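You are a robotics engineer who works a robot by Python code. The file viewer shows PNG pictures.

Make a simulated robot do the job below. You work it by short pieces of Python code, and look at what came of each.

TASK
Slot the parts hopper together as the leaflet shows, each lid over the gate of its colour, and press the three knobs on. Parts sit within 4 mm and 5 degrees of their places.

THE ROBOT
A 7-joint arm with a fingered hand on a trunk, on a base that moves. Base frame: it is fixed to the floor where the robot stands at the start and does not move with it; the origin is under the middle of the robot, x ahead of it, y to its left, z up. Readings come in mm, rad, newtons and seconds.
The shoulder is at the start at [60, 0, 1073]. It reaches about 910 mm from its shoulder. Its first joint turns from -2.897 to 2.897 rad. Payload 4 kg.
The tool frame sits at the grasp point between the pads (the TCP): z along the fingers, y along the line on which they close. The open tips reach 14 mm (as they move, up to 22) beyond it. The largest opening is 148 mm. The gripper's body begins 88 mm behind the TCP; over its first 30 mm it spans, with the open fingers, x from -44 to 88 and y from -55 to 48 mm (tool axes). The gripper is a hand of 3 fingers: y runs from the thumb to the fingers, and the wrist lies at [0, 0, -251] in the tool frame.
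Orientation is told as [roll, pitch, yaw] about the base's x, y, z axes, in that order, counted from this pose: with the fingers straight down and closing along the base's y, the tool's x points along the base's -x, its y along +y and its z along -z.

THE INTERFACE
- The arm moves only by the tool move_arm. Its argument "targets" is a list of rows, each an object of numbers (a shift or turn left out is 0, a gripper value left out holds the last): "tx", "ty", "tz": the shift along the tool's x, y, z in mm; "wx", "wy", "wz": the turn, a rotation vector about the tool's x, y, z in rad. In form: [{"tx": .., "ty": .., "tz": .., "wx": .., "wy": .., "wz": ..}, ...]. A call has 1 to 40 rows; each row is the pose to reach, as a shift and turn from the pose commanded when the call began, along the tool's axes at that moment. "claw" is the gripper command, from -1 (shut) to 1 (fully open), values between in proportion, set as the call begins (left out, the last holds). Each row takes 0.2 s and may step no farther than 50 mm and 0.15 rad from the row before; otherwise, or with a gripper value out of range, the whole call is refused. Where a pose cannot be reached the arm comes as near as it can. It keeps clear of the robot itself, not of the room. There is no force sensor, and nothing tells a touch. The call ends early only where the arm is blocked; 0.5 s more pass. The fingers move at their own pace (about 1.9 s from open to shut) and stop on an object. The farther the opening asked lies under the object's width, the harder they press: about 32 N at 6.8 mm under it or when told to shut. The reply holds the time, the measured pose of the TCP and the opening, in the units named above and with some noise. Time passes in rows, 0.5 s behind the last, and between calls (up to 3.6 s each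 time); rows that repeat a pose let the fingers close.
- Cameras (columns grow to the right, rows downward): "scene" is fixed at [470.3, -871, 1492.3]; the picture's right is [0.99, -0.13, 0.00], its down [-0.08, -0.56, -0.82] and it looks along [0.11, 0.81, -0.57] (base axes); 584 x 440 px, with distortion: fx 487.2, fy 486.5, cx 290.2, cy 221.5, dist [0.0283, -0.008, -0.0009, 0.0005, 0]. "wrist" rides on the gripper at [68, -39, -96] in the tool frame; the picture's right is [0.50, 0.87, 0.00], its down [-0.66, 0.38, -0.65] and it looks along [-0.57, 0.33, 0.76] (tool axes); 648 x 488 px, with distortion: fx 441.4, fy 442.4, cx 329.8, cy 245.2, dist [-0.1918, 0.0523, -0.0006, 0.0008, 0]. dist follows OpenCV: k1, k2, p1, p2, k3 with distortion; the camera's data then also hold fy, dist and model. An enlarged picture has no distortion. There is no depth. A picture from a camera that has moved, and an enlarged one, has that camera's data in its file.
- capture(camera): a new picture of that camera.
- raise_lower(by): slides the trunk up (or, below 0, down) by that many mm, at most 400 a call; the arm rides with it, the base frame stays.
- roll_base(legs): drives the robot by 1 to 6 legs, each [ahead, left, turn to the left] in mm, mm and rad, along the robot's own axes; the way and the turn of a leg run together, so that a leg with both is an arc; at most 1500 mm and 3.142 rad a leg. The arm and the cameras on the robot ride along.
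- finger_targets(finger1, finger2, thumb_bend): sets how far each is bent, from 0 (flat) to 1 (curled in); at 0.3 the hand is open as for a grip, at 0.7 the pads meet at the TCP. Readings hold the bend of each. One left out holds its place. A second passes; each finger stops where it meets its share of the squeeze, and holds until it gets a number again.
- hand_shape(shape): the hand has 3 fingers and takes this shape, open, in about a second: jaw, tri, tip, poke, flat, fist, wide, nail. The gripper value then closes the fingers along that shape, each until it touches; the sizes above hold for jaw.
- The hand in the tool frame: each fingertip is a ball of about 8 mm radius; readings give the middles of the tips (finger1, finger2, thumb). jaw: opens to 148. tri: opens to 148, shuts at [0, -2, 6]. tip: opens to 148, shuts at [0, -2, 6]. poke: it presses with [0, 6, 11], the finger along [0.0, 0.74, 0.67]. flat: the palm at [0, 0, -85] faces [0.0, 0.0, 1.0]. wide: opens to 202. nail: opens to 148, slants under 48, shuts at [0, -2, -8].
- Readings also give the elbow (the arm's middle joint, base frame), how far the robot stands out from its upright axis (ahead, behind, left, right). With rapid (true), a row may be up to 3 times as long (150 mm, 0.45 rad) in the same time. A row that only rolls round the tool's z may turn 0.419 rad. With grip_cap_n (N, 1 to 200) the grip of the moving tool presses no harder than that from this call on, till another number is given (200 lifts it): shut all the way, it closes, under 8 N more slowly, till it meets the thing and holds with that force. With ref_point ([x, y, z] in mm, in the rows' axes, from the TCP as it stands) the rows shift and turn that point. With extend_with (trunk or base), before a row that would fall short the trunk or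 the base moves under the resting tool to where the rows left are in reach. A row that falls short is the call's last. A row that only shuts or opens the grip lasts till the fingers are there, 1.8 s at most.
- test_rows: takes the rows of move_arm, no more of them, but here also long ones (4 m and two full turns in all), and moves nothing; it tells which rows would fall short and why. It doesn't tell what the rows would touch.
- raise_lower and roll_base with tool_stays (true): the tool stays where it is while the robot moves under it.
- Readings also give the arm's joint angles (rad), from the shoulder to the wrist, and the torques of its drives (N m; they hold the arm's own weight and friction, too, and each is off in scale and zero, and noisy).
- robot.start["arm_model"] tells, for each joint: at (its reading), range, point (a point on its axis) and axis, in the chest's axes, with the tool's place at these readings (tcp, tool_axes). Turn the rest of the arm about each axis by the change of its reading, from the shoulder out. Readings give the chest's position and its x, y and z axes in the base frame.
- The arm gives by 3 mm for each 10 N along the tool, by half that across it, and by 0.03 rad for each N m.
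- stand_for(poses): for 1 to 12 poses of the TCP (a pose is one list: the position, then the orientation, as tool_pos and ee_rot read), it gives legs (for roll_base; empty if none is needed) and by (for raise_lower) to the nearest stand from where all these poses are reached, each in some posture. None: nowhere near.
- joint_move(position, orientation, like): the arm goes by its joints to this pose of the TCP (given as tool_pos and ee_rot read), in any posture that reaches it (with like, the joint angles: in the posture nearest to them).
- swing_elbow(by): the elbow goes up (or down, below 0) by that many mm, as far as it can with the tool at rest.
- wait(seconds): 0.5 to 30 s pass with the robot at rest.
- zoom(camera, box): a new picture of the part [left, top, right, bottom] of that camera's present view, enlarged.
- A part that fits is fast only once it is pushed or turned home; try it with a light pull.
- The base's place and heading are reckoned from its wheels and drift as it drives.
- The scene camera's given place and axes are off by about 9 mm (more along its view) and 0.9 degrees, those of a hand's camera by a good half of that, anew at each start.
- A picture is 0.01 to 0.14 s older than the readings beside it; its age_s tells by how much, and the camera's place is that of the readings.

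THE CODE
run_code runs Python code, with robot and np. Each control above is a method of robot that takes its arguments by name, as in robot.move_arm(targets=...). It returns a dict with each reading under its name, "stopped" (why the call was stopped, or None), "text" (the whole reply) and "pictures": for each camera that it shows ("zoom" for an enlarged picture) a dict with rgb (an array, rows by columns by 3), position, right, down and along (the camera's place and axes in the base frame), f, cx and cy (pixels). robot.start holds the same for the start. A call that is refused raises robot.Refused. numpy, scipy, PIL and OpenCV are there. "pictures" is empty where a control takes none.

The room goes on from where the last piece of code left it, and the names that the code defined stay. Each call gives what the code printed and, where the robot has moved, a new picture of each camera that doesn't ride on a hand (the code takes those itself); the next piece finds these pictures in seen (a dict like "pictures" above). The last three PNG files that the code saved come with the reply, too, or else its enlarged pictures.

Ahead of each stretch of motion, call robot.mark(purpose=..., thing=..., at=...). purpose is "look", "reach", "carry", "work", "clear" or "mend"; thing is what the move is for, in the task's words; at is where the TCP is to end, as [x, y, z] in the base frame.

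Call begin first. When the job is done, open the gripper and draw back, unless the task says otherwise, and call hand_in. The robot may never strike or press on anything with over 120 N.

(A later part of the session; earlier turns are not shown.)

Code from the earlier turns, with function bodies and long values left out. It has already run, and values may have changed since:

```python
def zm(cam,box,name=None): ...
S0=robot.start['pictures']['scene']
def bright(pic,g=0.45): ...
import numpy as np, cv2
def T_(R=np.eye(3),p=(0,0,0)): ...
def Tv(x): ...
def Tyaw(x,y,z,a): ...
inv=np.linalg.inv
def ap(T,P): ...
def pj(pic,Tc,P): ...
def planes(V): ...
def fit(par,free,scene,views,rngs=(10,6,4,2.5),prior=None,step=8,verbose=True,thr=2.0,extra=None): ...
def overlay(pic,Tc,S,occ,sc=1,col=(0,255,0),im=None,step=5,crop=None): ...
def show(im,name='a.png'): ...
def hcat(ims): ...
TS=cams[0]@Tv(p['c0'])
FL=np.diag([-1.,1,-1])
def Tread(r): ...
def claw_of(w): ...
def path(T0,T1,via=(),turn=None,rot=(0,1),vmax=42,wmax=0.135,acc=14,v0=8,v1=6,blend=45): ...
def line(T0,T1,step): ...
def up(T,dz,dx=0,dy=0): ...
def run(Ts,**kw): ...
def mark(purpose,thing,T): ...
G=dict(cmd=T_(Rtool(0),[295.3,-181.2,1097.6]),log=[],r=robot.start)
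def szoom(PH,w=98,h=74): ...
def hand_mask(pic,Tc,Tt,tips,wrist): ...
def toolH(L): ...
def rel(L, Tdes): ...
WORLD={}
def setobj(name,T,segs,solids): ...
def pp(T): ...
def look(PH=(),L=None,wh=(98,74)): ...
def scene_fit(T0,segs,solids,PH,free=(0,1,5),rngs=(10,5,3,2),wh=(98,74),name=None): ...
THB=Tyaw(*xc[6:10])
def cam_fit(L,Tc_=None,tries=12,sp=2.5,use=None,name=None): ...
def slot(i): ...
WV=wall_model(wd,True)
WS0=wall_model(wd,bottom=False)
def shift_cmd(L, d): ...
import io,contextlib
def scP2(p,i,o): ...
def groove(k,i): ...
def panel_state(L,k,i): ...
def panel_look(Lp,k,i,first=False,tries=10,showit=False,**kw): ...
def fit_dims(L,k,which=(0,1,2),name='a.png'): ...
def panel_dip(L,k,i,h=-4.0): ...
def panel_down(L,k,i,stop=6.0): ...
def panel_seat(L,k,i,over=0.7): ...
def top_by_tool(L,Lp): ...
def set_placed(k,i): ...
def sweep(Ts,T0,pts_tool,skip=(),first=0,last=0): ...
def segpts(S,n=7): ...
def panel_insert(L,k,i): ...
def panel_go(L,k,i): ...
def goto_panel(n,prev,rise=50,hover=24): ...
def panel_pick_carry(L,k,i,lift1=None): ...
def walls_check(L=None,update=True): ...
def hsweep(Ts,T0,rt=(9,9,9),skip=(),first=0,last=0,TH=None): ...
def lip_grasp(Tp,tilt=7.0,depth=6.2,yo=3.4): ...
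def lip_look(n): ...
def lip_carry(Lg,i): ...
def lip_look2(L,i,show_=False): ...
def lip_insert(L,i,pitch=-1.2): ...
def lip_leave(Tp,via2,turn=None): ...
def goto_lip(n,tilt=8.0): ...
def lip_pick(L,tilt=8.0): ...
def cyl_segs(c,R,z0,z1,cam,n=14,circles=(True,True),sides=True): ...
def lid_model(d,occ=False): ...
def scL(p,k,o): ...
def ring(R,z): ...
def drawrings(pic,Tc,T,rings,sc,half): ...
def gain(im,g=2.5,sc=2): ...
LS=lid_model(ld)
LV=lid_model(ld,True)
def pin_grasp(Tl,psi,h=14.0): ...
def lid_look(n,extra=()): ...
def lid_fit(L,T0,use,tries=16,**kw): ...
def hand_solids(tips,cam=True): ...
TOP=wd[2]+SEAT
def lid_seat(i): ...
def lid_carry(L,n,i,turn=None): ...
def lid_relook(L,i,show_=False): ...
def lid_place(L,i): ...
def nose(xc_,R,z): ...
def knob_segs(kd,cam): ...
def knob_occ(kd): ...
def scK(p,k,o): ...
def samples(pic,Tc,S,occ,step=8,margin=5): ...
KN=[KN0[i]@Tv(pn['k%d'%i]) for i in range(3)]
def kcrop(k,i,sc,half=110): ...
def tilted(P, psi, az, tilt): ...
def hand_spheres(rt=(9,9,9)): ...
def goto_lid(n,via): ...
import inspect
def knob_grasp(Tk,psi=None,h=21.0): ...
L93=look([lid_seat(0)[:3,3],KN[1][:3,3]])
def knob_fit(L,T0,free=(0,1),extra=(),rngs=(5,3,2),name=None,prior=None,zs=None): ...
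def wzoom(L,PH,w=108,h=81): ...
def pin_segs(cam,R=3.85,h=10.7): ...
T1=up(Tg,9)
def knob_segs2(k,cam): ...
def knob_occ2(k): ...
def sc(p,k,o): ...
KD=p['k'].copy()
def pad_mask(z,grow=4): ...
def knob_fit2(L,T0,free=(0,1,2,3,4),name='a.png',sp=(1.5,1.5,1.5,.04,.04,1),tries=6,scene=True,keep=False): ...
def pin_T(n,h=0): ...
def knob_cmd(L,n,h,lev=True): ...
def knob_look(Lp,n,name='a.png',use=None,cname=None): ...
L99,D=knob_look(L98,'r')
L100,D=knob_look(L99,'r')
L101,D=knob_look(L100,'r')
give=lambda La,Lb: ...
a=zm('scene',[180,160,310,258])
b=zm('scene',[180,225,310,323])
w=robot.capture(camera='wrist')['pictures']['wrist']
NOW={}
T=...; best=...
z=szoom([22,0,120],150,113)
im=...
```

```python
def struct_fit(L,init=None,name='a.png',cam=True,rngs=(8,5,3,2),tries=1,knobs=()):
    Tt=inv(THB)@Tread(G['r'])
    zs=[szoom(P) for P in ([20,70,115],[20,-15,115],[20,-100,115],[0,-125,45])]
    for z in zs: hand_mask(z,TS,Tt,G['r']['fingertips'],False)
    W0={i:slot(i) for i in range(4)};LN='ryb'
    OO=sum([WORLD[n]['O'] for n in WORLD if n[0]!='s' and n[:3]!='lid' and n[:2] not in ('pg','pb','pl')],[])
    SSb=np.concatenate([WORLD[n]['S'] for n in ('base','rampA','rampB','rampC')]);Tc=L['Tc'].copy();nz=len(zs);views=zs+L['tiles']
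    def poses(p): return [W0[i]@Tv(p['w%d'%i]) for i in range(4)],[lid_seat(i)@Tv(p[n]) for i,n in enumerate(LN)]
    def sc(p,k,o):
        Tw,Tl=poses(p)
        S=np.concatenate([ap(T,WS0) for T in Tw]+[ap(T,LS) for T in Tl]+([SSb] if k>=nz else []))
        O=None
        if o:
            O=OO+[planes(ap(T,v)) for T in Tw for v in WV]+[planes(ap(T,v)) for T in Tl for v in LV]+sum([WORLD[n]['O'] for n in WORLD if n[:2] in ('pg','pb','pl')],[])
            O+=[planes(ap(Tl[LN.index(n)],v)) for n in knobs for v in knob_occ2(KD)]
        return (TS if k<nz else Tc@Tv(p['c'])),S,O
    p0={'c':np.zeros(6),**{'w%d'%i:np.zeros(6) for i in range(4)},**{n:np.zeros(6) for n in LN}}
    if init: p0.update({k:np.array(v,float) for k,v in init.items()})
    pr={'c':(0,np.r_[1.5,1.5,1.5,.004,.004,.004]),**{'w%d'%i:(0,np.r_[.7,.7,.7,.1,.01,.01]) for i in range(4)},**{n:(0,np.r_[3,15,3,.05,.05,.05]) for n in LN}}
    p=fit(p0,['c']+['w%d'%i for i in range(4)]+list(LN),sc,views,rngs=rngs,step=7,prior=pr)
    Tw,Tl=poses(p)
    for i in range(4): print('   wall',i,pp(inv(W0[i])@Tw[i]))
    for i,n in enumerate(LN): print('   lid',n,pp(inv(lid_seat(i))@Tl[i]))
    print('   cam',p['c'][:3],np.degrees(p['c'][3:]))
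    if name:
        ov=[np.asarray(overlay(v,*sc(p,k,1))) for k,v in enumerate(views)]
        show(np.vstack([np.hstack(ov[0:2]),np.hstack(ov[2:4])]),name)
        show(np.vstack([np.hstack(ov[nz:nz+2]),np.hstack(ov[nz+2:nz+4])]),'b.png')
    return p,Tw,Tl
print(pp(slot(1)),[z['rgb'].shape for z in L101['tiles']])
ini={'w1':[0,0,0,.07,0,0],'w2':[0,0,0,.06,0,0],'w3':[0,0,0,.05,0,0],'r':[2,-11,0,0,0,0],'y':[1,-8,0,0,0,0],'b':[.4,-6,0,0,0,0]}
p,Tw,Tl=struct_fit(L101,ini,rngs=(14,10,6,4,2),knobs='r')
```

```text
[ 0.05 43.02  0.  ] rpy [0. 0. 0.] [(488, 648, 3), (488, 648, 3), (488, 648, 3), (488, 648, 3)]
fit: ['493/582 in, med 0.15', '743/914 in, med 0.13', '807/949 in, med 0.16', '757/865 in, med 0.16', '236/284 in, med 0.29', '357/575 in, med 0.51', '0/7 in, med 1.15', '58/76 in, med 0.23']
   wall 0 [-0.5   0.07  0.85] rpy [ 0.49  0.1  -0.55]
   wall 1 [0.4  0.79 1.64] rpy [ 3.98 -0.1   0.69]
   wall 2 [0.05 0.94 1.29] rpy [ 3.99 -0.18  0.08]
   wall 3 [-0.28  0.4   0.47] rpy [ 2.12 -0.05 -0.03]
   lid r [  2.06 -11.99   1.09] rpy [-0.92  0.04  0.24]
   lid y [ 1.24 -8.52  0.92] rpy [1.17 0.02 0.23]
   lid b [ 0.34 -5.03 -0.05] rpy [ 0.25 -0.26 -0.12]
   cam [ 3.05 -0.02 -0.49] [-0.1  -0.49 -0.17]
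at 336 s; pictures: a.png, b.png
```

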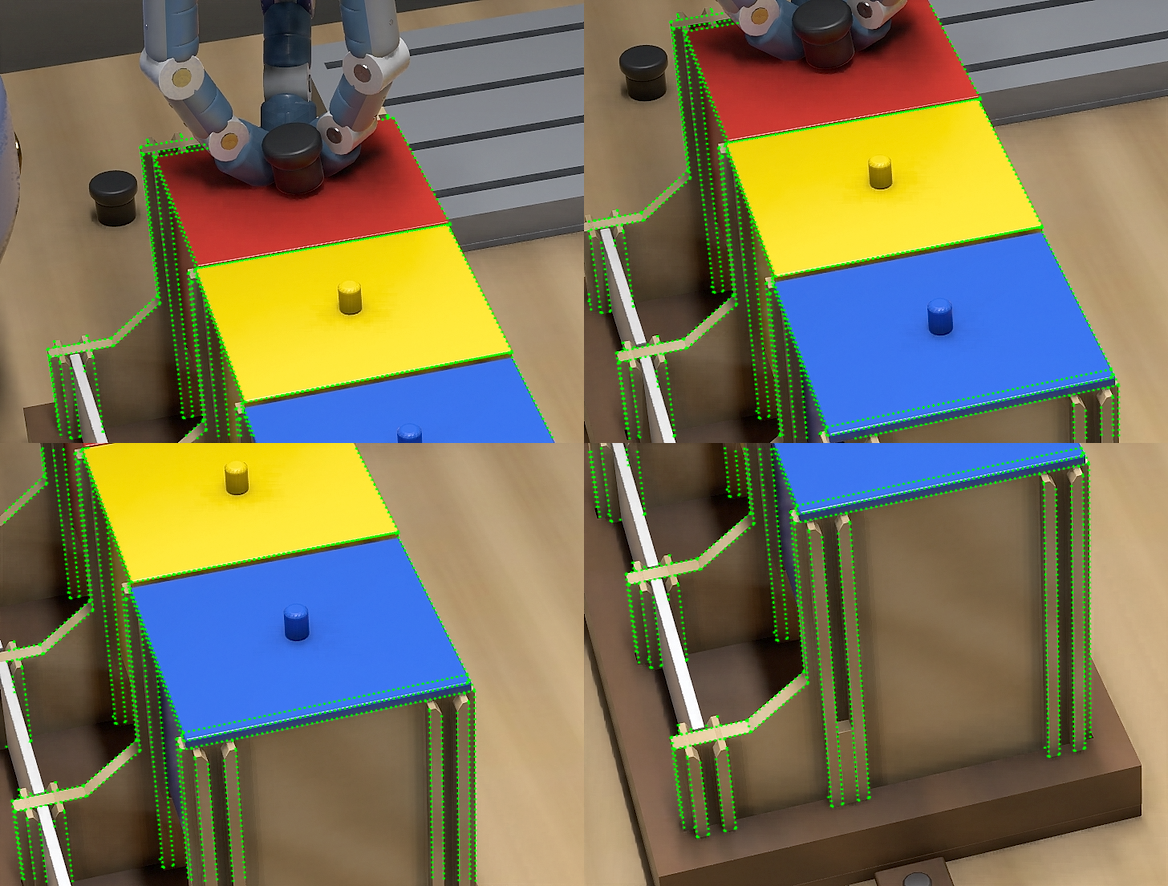

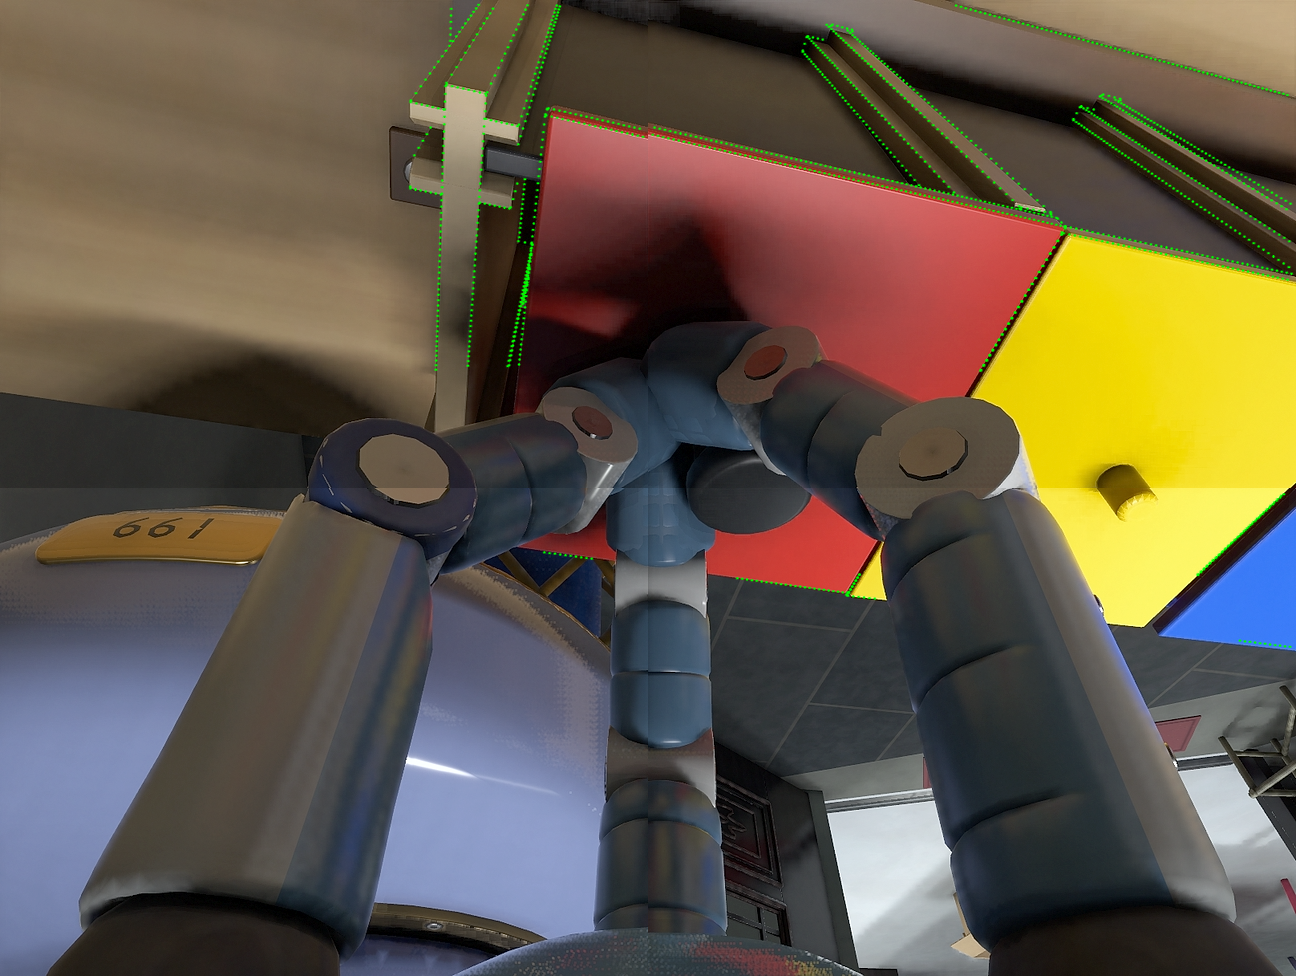

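```python
for n in ('pb0','pg0'): print(n,'top',WORLD[n]['S'][...,2].max(),'wall top',TOP)
T1=shift_cmd(L101,[0,0.5,9.0]);T2=shift_cmd(L101,[-1.5,15,9.5])
mark('mend','knob',T2)
run(line(G['cmd'],T1,3)+line(T1,T2,2.5))
L102=look([]);cam_fit(L102,tries=14,sp=1.5,use=['base','s0','pb0','rampA','rampB','rampC'])
best=None
for f in (0,.5,1):
    with contextlib.redirect_stdout(io.StringIO()): p,_,_=struct_fit(L102,{k:np.array(v)*f for k,v in ini.items()},rngs=(10,6,4,2),knobs='r',name=None)
    s=sum(np.exp(-0.5*(o[2]/.7)**2).sum() for o in p['_obs']);print(f,int(s))
    if best is None or s>best[0]: best=(s,p)
p,Tw,Tl=struct_fit(L102,{k:v for k,v in best[1].items() if k[0]!='_'},rngs=(4,2),knobs='r')
```

```text
Traceback (most recent call last):
  File "code148", line 1, in <module>
    for n in ('pb0','pg0'): print(n,'top',WORLD[n]['S'][...,2].max(),'wall top',TOP)
                                          ~~~~~~~~~~~~~~~~~~~~~~~~^^
ValueError: zero-size array to reduction operation maximum which has no identity
at 336 s; pictures: none, as the robot has not moved
```

```python
T1=shift_cmd(L101,[0,0.5,9.0]);T2=shift_cmd(L101,[-1.5,15,9.5])
mark('mend','knob',T2)
run(line(G['cmd'],T1,3)+line(T1,T2,2.5))
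L102=look([]);cam_fit(L102,tries=14,sp=1.5,use=['base','s0','rampA','rampB','rampC'])
def struct_best(L,inits,knobs='',name='a.png'):
    best=None
    for i0 in inits:
        with contextlib.redirect_stdout(io.StringIO()): p,_,_=struct_fit(L,i0,rngs=(10,6,4,2),knobs=knobs,name=None)
        s=sum(np.exp(-0.5*(o[2]/.7)**2).sum() for o in p['_obs']);print(int(s),end=' ')
        if best is None or s>best[0]: best=(s,p)
    return struct_fit(L,{k:v for k,v in best[1].items() if k[0]!='_'},rngs=(4,2),knobs=knobs,name=name)
p,Tw,Tl=struct_best(L102,[{k:np.array(v)*f for k,v in ini.items()} for f in (0,.5,1)],knobs='r')
```

```text
t 338.1 tcp [462.1  67.9 967.2] m-c [-1.26  0.23  0.97] grip 0.0 chest 1146.6 tq2,4 -6.28 -4.38
cam fit scores [117, 116, 116, 116, 105, 105, 105, 104] of 129 corr [ 0.07 -1.38  1.79] [-0.33  0.03  0.01] sd [0.14 0.22 0.58]
3024 3104 3437 fit: ['576/668 in, med 0.16', '859/981 in, med 0.18', '909/1007 in, med 0.17', '801/857 in, med 0.16', '227/300 in, med 0.27', '306/564 in, med 0.31', '2/7 in, med 0.84', '62/87 in, med 0.52']
   wall 0 [-0.17 -0.01  1.17] rpy [ 0.34 -0.02  0.07]
   wall 1 [ 0.38 -0.55  2.96] rpy [ 3.52 -0.33  0.01]
   wall 2 [-0.06  0.67  0.29] rpy [0.22 0.22 0.37]
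   wall 3 [-0.41 -0.18  1.02] rpy [ 1.5  -0.    0.11]
   lid r [ 1.   -8.48 -0.25] rpy [ 0.52  0.63 -0.21]
   lid y [ 1.29 -5.29  0.  ] rpy [0.12 0.11 0.32]
   lid b [ 0.02 -7.87 -0.41] rpy [-0.46 -0.01  0.51]
   cam [ 1.43 -0.93 -0.09] [-0.35 -0.23 -0.3 ]
at 338 s; pictures: scene, a.png, b.png
```

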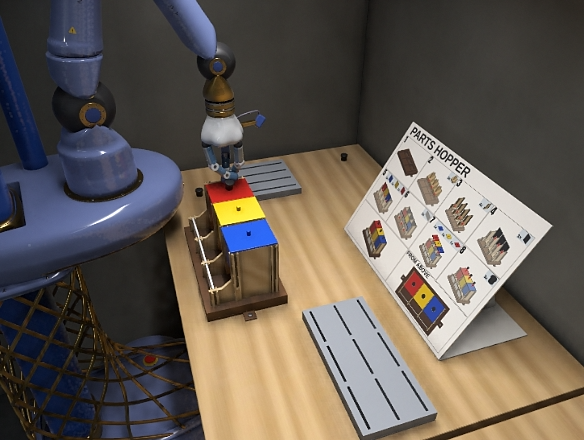

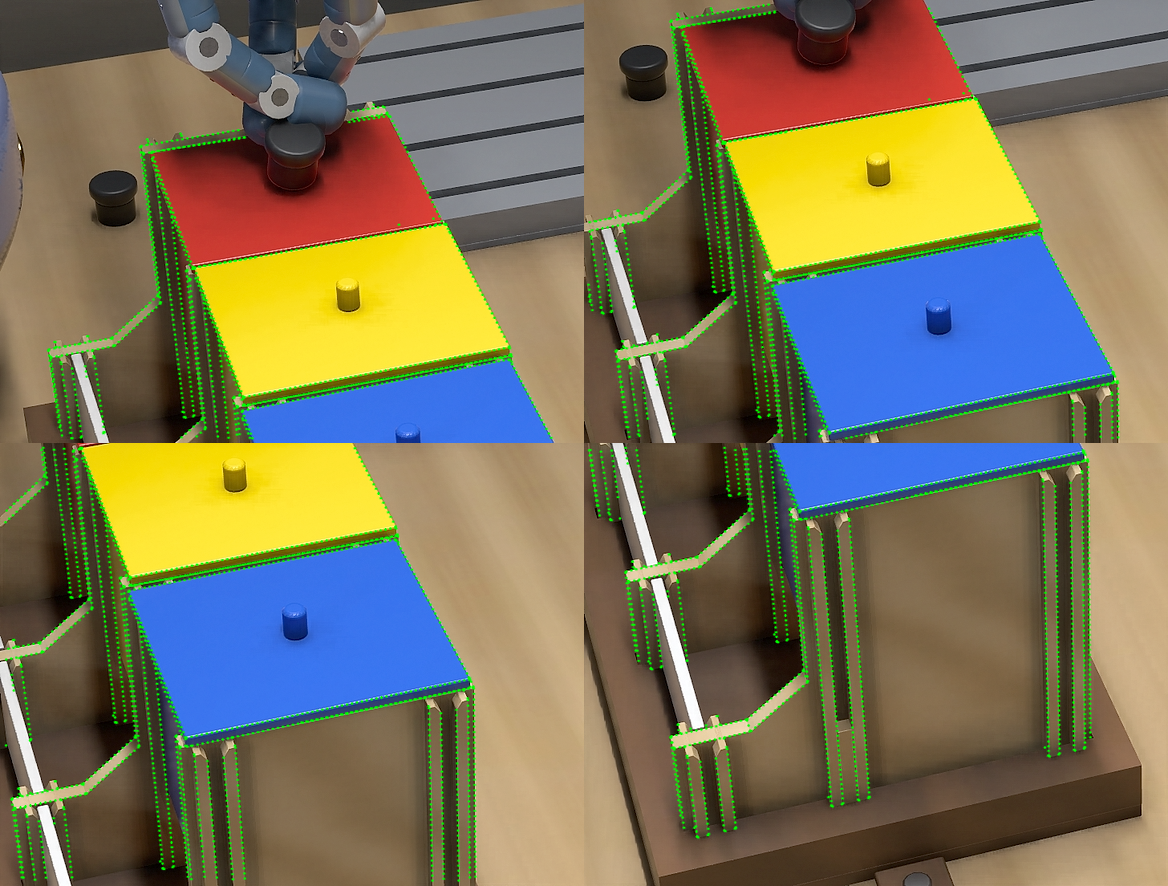

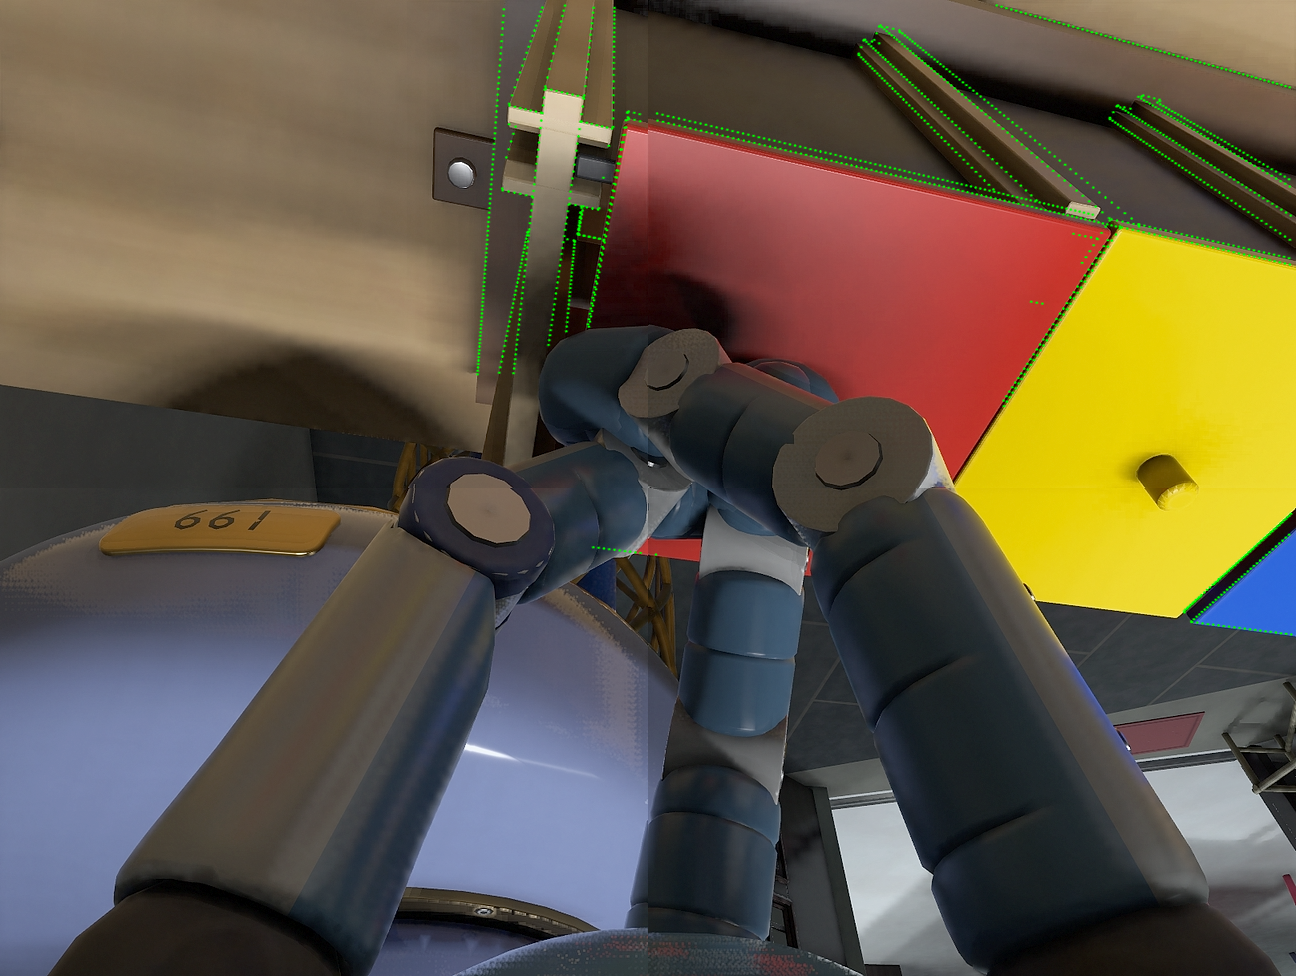

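```python
print(L102['r']['text'][:420])
Tt=toolH(L102);print(pp(Tt@T_(FL)),[ap(Tt,np.array(t,float)).round(1) for t in L102['r']['fingertips']])
a=zm('scene',[195,160,268,215]);b=zm('wrist',[230,20,392,142])
show(hcat([bright(a['rgb']) if 0 else a['rgb'],b['rgb']]),'a.png')
print({n:(pp(WORLD[n]['T'])) for n in WORLD if n[:2] in ('pb','pg','pl')})
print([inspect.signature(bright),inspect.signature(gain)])
for n in ('pb0','pg0'):
    E=WORLD[n]['O'][0];print(n,np.round(E,2).tolist())
print(np.round(np.array([[v.min(0),v.max(0)] for v in WV]).reshape(len(WV),6),1))
```

```text
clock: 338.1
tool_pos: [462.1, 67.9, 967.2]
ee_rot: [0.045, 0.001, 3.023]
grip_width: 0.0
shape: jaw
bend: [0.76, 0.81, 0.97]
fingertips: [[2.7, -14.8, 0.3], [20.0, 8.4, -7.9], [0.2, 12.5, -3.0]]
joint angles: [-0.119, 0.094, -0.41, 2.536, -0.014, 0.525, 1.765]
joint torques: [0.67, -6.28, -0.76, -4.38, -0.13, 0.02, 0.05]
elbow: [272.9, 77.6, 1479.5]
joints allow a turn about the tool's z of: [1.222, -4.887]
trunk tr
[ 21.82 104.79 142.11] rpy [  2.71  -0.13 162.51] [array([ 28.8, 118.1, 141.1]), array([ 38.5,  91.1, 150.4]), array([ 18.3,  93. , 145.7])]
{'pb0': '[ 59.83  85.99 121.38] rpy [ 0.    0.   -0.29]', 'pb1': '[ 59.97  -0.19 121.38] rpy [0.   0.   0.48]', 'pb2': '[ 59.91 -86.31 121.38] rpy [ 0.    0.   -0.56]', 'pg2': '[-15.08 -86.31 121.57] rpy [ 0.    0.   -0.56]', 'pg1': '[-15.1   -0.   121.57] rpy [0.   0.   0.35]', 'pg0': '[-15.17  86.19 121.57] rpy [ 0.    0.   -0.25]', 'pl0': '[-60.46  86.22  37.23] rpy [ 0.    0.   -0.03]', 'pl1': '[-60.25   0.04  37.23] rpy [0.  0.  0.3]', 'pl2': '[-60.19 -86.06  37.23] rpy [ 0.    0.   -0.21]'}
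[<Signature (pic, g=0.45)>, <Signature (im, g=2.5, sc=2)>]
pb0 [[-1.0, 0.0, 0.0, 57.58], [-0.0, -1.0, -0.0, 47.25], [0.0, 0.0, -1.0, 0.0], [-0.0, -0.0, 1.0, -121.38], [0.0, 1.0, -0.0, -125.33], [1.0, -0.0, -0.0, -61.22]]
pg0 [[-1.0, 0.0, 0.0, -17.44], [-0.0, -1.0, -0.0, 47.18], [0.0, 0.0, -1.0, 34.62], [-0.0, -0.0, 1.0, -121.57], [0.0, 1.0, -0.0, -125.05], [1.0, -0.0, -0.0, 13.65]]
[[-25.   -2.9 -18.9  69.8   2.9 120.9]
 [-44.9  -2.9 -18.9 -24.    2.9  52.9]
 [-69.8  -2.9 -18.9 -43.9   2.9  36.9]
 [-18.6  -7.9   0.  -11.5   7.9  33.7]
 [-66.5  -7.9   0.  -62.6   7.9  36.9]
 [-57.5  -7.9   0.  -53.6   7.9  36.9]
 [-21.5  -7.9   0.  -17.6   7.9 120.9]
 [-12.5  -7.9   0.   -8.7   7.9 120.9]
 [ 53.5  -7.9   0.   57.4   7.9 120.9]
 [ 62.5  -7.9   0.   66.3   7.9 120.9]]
at 338 s; pictures: a.png
```

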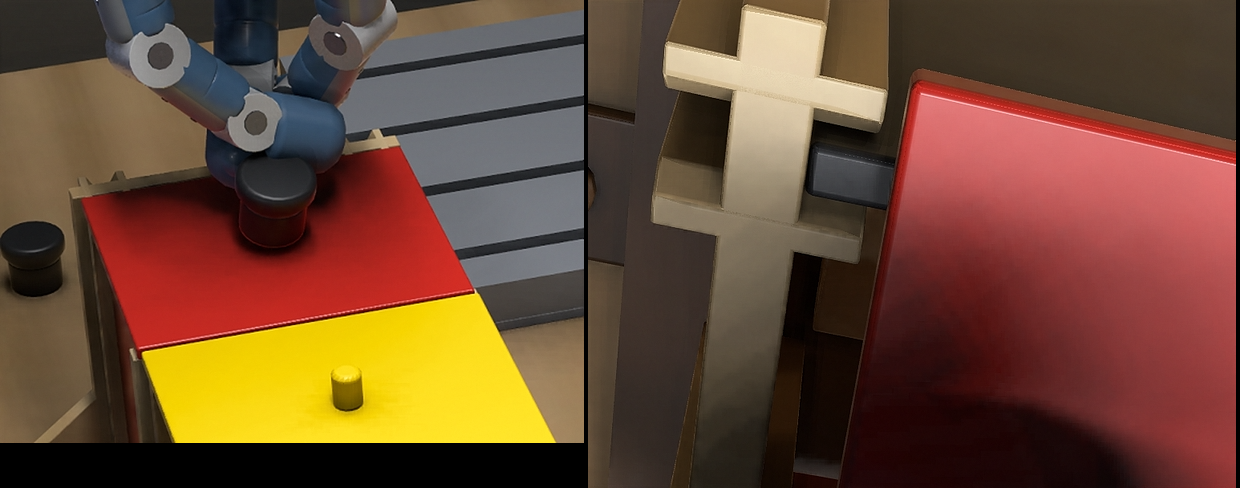

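```python
T1=shift_cmd(L102,[0,9,3.0]);T2=shift_cmd(L102,[0,16,26])
mark('mend','knob',T2)
run(line(G['cmd'],T1,2.5)+line(T1,T2,8))
L103=look([]);cam_fit(L103,tries=14,sp=1.5,use=['base','s0','rampA','rampB','rampC'])
p,Tw,Tl=struct_best(L103,[{k:np.array(v)*f for k,v in ini.items()} for f in (0,.4,.8)],knobs='r')
```

```text
t 340.2 tcp [459.5  83.  992.9] m-c [-0.88 -0.39  0.67] grip 0.0 chest 1146.6 tq2,4 -4.95 -4.86
cam fit scores [170, 151, 151, 151, 149, 149, 149, 148] of 201 corr [ 1.72 -2.28  0.52] [-0.38 -0.1  -0.06] sd [0.15 0.25 0.57]
2978 3305 3280 fit: ['568/663 in, med 0.17', '763/930 in, med 0.20', '780/927 in, med 0.21', '742/842 in, med 0.20', '245/292 in, med 0.41', '551/629 in, med 0.37', '0/0 in, med 0.00', '31/46 in, med 0.28']
   wall 0 [-0.25 -0.08  1.55] rpy [0.54 0.   0.21]
   wall 1 [0.26 1.42 1.04] rpy [1.97 0.01 0.76]
   wall 2 [0.12 0.01 0.7 ] rpy [ 0.1   0.05 -0.21]
   wall 3 [-0.22  0.75 -0.03] rpy [ 1.63 -0.01 -0.19]
   lid r [ 0.44 -8.3   0.43] rpy [ 0.33 -0.05  0.07]
   lid y [ 1.22 -5.01  0.17] rpy [0.17 0.13 0.43]
   lid b [ 0.76 -1.38 -2.69] rpy [3.8  0.18 0.74]
   cam [2.4  0.23 0.07] [ 0.05 -0.38 -0.3 ]
at 349 s; pictures: scene, a.png, b.png
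```

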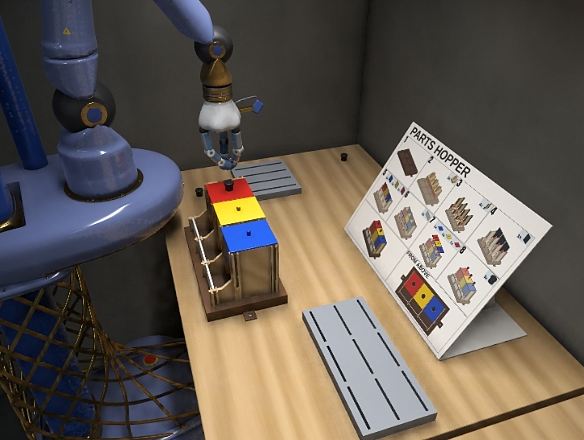

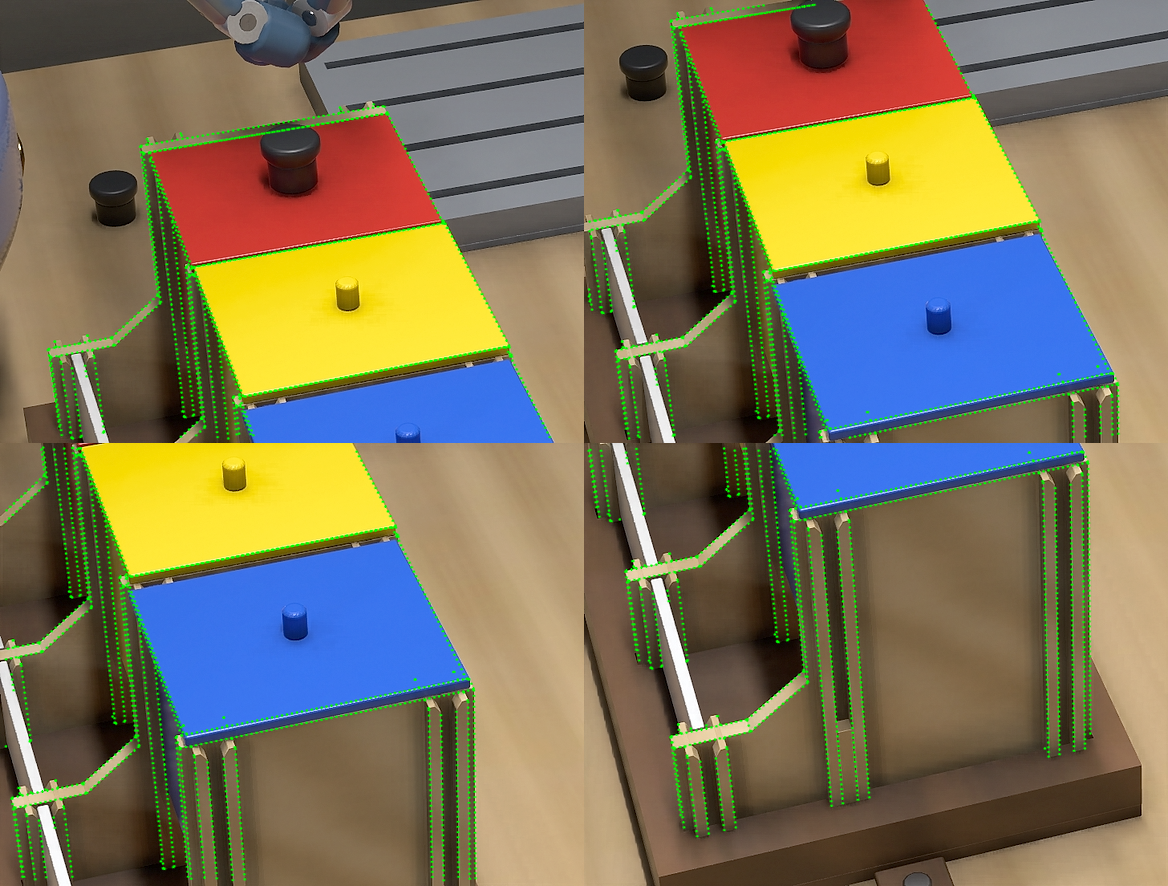

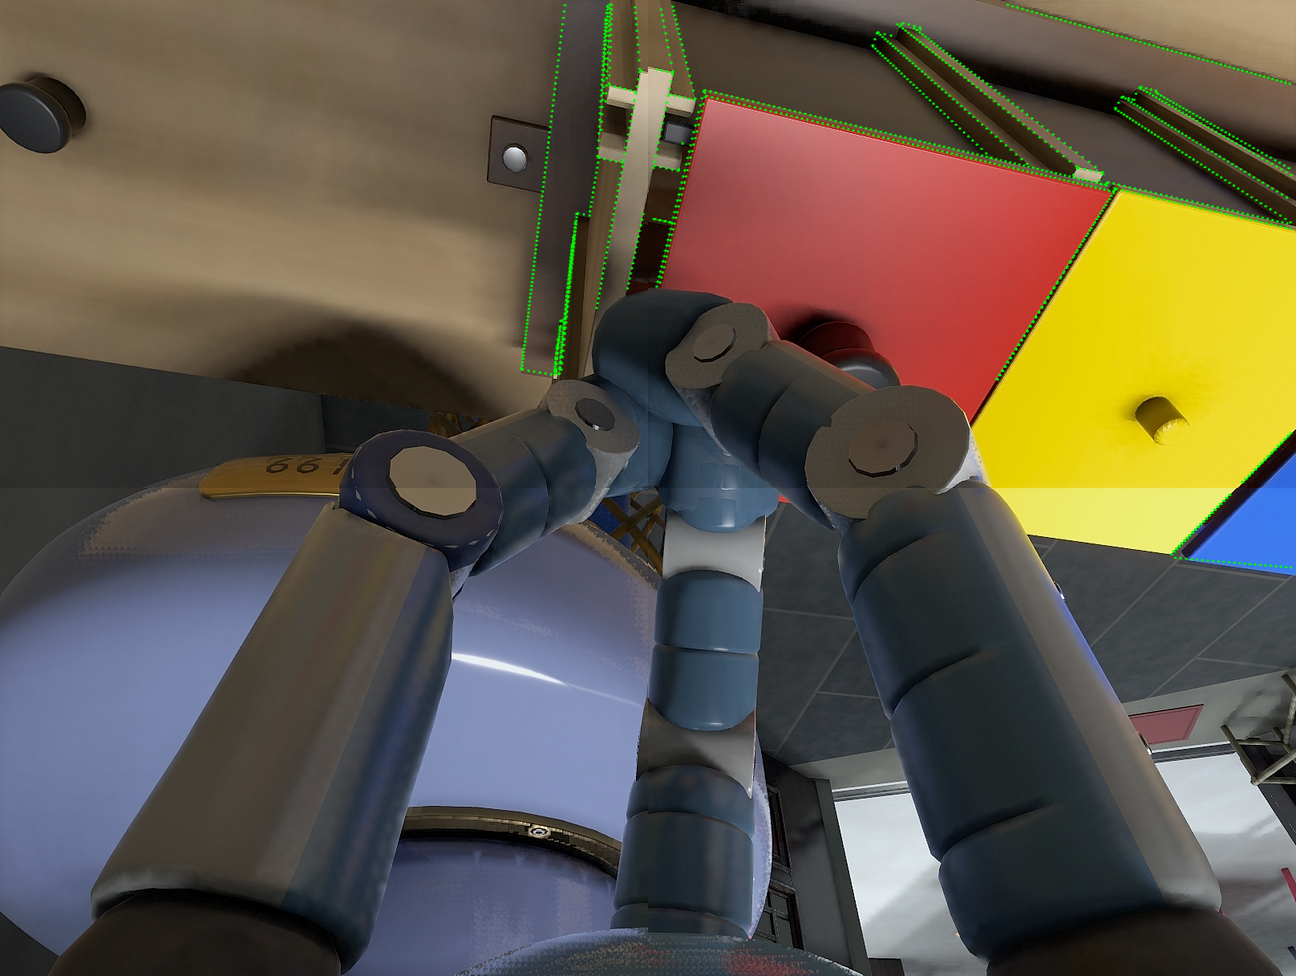

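```python
def box_of(z):
    s=z['f']/S0['f'] if 'f' in S0 else None
    return s
zb=L93['sz'][1];zn=szoom(KN[1][:3,3]);za=L93['sz'][0];zm0=szoom(lid_seat(0)[:3,3])
print(zb['cx'],zb['cy'],zn['cx'],zn['cy'],za['cx'],za['cy'],zm0['cx'],zm0['cy'])
f=lambda im:cv2.resize(im,None,fx=1.4,fy=1.4,interpolation=cv2.INTER_CUBIC)
show(np.hstack([f(zb['rgb']),f(zn['rgb'])]),'a.png')
z1=szoom([-20,-43,110],60,45);z2=szoom([62,-43,118],60,45);z3=szoom([-20,43,110],60,45);z4=szoom([-20,-129,110],60,45)
show(np.vstack([np.hstack([z3['rgb'],z1['rgb']]),np.hstack([z4['rgb'],z2['rgb']])]),'b.png')
```

```text
471.8 265.8 471.8 265.8 662.4 421.1 662.4 421.1
at 352 s; pictures: a.png, b.png
```

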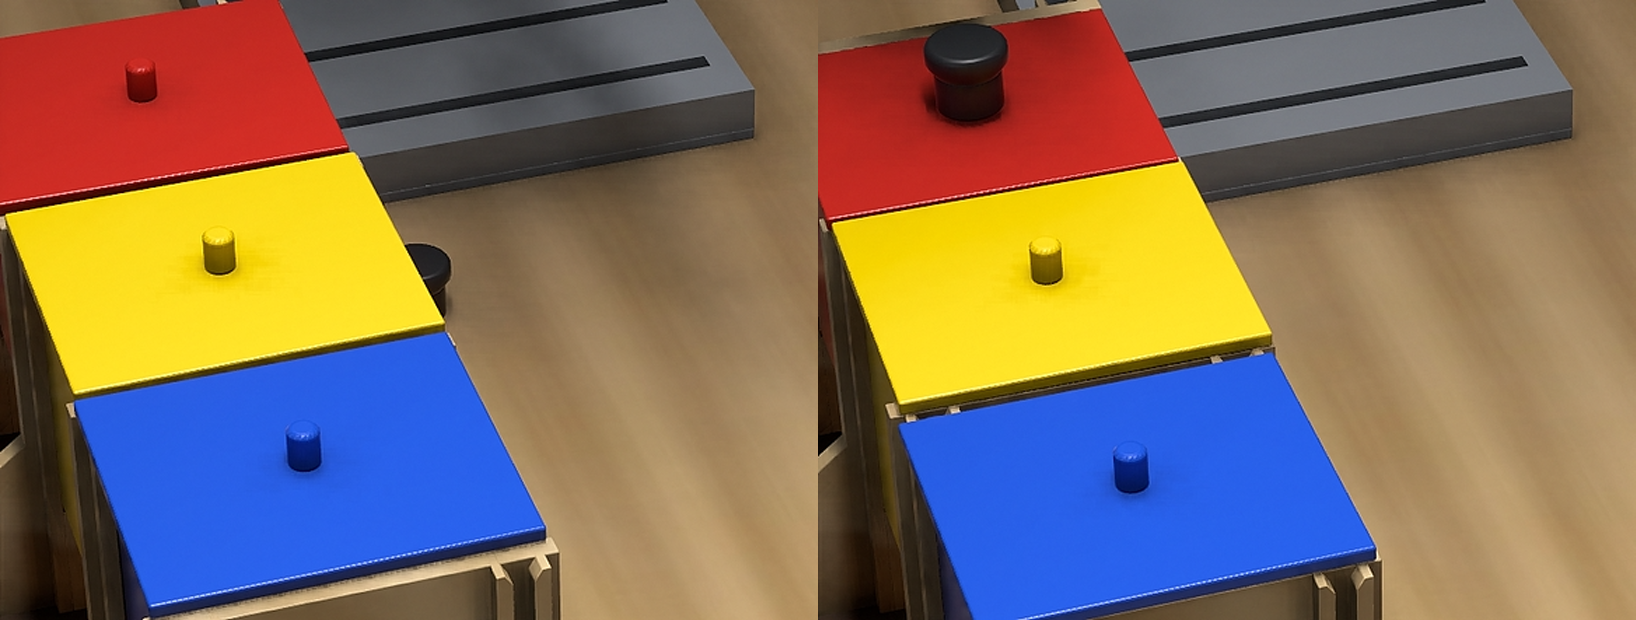

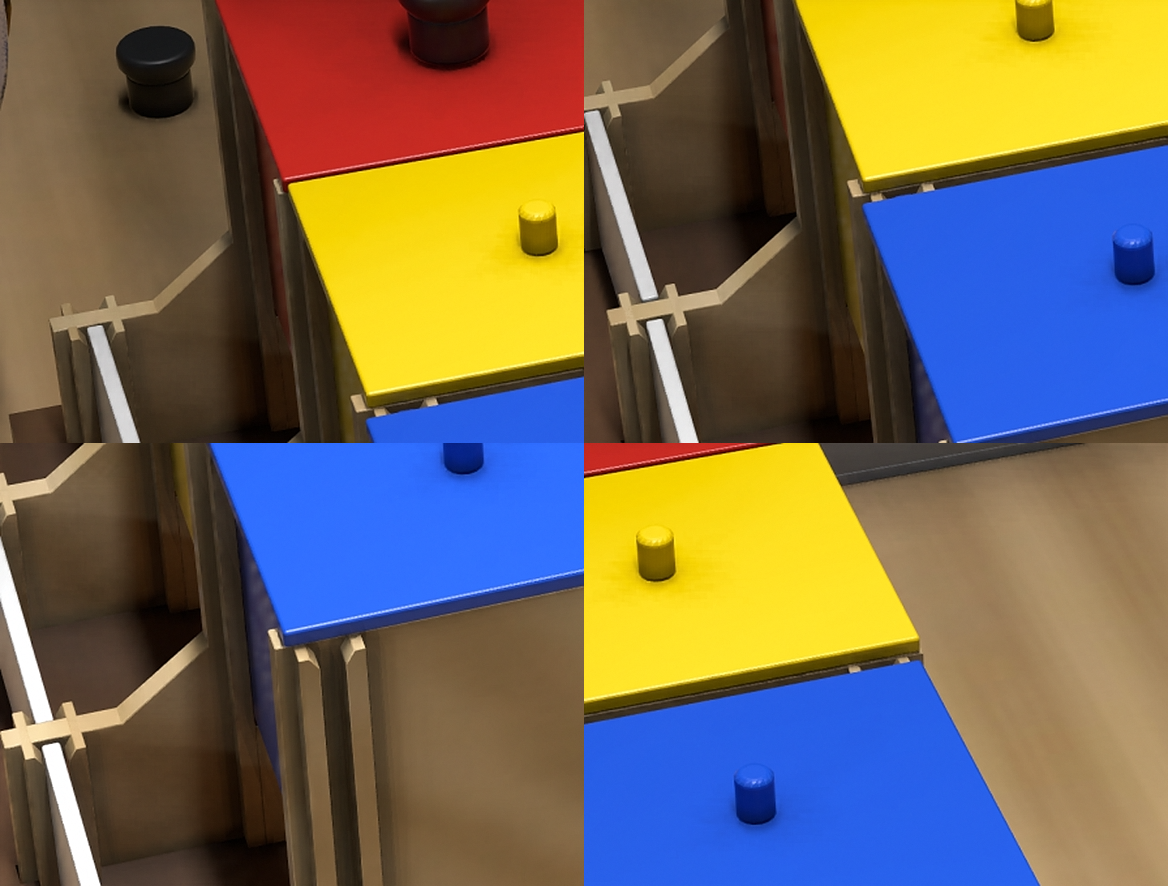

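```python
def lids_now(guess,knobs=''):
    out={}
    for n in 'ryb': setobj('lid'+n,Tyaw(*(lid_seat('ryb'.index(n))[:3,3]+[guess[n][0],guess[n][1],.35]),0),LS,LV)
    for n in 'byr':
        o=WORLD.pop('lid'+n)
        if n in knobs: setobj('tmp',o['T'],[],knob_occ2(KD))
        with contextlib.redirect_stdout(io.StringIO()) as b: T=scene_fit(o['T'],LS,LV,[o['T'][:3,3]],free=(0,1,5),rngs=(4,3,2))
        WORLD.pop('tmp',None);setobj('lid'+n,T,LS,LV);out[n]=T;print('lid',n,pp(inv(lid_seat('ryb'.index(n)))@T),b.getvalue().split('\n')[0])
    return out
def knob_scene(T0,free=(0,1,2),sp=(1,1,1,.03,.03,1),img=None):
    z=szoom(ap(T0,[0,0,9]));hand_mask(z,TS,inv(THB)@Tread(G['r']),G['r']['fingertips'],False)
    def sc(p,k,o):
        T=T0@Tv(p['o']);return TS,ap(T,knob_segs2(KD,ap(inv(T),TS[:3,3]))),[planes(ap(T,v)) for v in knob_occ2(KD)] if o else []
    G['margin']=1
    try:
        p=fit(dict(o=np.zeros(6)),[('o',list(free))],sc,[z],rngs=(5,3,2),step=3,prior={'o':(0,np.array(sp)*3)},verbose=False)
        if img is not None: img.append(cv2.resize(np.asarray(overlay(z,*sc(p,0,1)))[161:281,232:352],(480,480),interpolation=cv2.INTER_CUBIC))
    finally: G['margin']=5
    print('   knob off',np.round(p['o'][:3],2),np.round(np.degrees(p['o'][3:5]),1),'in %d/%d'%((abs(p['_obs'][0][2])<1).sum(),len(p['_obs'][0][2])))
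    return T0@Tv(p['o'])
LT=lids_now({'r':(.44,-8.3),'y':(1.2,-5),'b':(0,-7.9)},'r')
im=[];Kr=knob_scene(LT['r'],free=(0,2),img=im);knob_scene(LT['r'],free=(0,2,3,4),img=im);show(hcat(im),'a.png')
# wall tops: shift between the pictures before and now
def wall_shift(z0,z1,P,r=9):
    q=pj(z0,TS,np.array([P],float))[0];best=[]
    for dv in np.arange(-8,6.01,.2):
        q1=pj(z1,TS,np.array([[P[0],P[1]+dv,P[2]]]))[0]
        a=cv2.getRectSubPix(z0['rgb'].astype(np.float32),(r,3*r),(q[0],q[1]+r*.6));b=cv2.getRectSubPix(z1['rgb'].astype(np.float32),(r,3*r),(q1[0],q1[1]+r*.6))
        a=a-a.mean();b=b-b.mean();best.append(((a*b).sum()/np.sqrt((a*a).sum()*(b*b).sum()),dv))
    return np.round(max(best),2)
print('s0',wall_shift(za,zm0,[-25,129,121]),'s1',wall_shift(za,zm0,[-25,43,121]),'s2',wall_shift(zb,zn,[-25,-43,121]),'s3',wall_shift(zb,zn,[64,-137,121]),wall_shift(zb,zn,[55,-137,121]))
```

```text
lid b [-0.17 -8.47  0.35] rpy [0.   0.   0.59] fit: ['113/162 in, med 0.15']
lid y [ 1.17 -5.29  0.35] rpy [0.   0.   0.17] fit: ['132/147 in, med 0.24']
lid r [ 0.5  -8.46  0.35] rpy [0.   0.   0.17] fit: ['86/103 in, med 0.18']
   knob off [0.09 0.   1.38] [0. 0.] in 46/84
   knob off [-0.11  0.    0.42] [-3.4  1.3] in 54/69
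s0 [0.89 0.2 ] s1 [ 0.68 -1.4 ] s2 [ 0.9 -0.4] s3 [ 0.99 -3.4 ] [ 0.98 -3.6 ]
at 355 s; pictures: a.png
```

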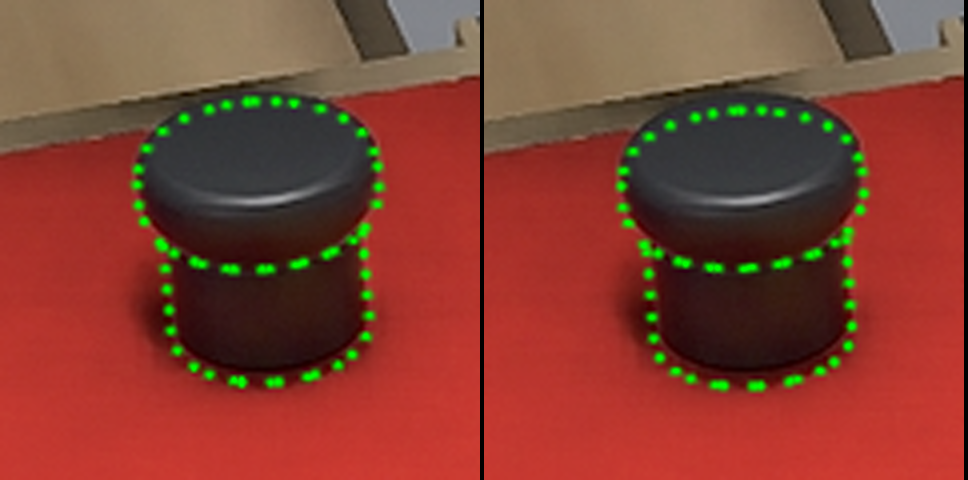

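```python
im=[];Kr=knob_scene(up(LT['r'],2.4),free=(0,2),img=im);knob_scene(up(LT['r'],2.4),free=(0,2,3,4),img=im)
z=szoom(ap(LT['r'],[0,0,9]));im.append(np.asarray(cv2.resize((255*(z['rgb'][161:281,232:352]/255.)**.5).astype(np.uint8),(480,480),interpolation=cv2.INTER_CUBIC)))
show(hcat(im),'a.png');print(pp(Kr))
```

```text
knob off [ 0.05  0.   -0.03] [0. 0.] in 75/87
   knob off [-0.03  0.    0.49] [4. 0.] in 70/85
[ 22.5   77.62 128.03] rpy [0.   0.   0.17]
at 357 s; pictures: a.png
```

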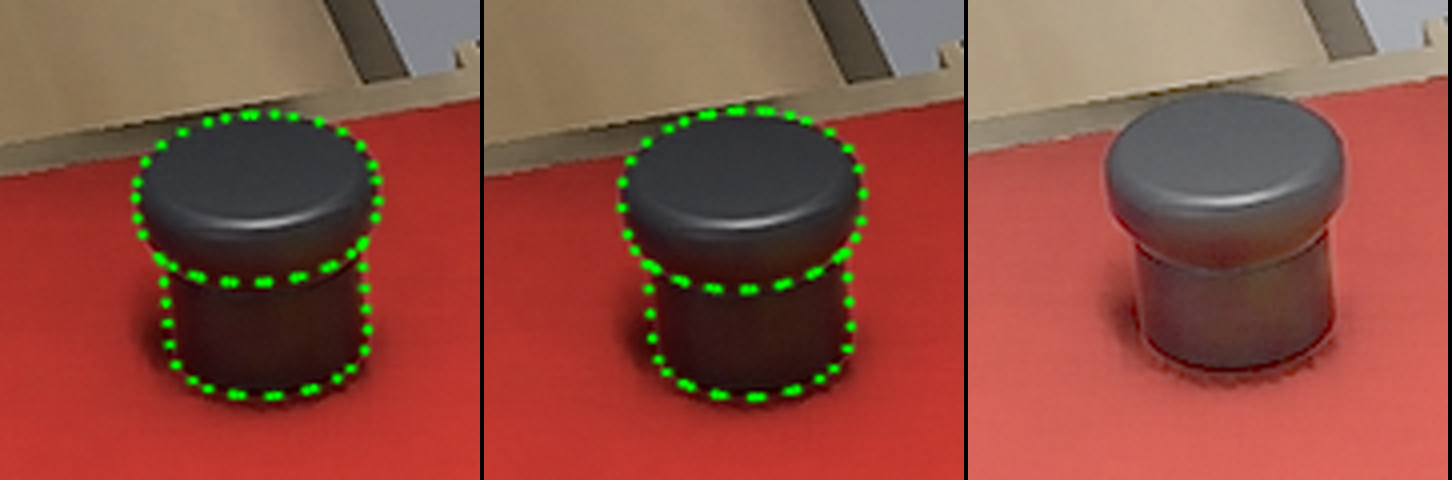

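```python
Kr=Tyaw(22.5,77.62,128.03,0)
Tg=rel(L103,knob_grasp(Kr,h=18.8+15+9)@T_(p=[0,0.5,0]));print(pp(inv(G['cmd'])@Tg))
Ts=path(G['cmd'],Tg,vmax=10,acc=4,v0=3,v1=4);print(len(Ts))
mark('mend','knob',up(Tg,-9))
run(Ts,claw=claw_of(26),grip_cap_n=10)
L104=look([]);cam_fit(L104,tries=14,sp=1.5,use=['base','s0','lidr','lidy','rampA'],name='b.png')
knob_fit2(L104,Kr,free=(0,1,2))
```

```text
[12.42 40.95 -0.13] rpy [ 2.59  0.31 -0.44]
6
t 358.9 tcp [465.6  42.3 994.9] m-c [-2.55  0.95  0.83] grip 25.5 chest 1146.6 tq2,4 -5.6 -4.76
cam fit scores [245, 234, 233, 232, 224, 215, 210, 202] of 294 corr [-0.21 -1.11  0.31] [-0.06 -0.08 -0.07] sd [0.19 0.11 0.08]
knob [ 22.69  78.72 127.38] rpy [0. 0. 0.] scores [206, 206, 206, 204, 85, 83] [193, 70] sd [0.038, 0.015, 0.06]
   in tool [ 0.2  -0.92 42.52] rpy [ -0.06   0.53 162.99] [ 18.5  10.7   5.5 -17.9  10.2   5.7   0.5 -21.1   5.9]
at 359 s; pictures: scene, b.png, a.png
```

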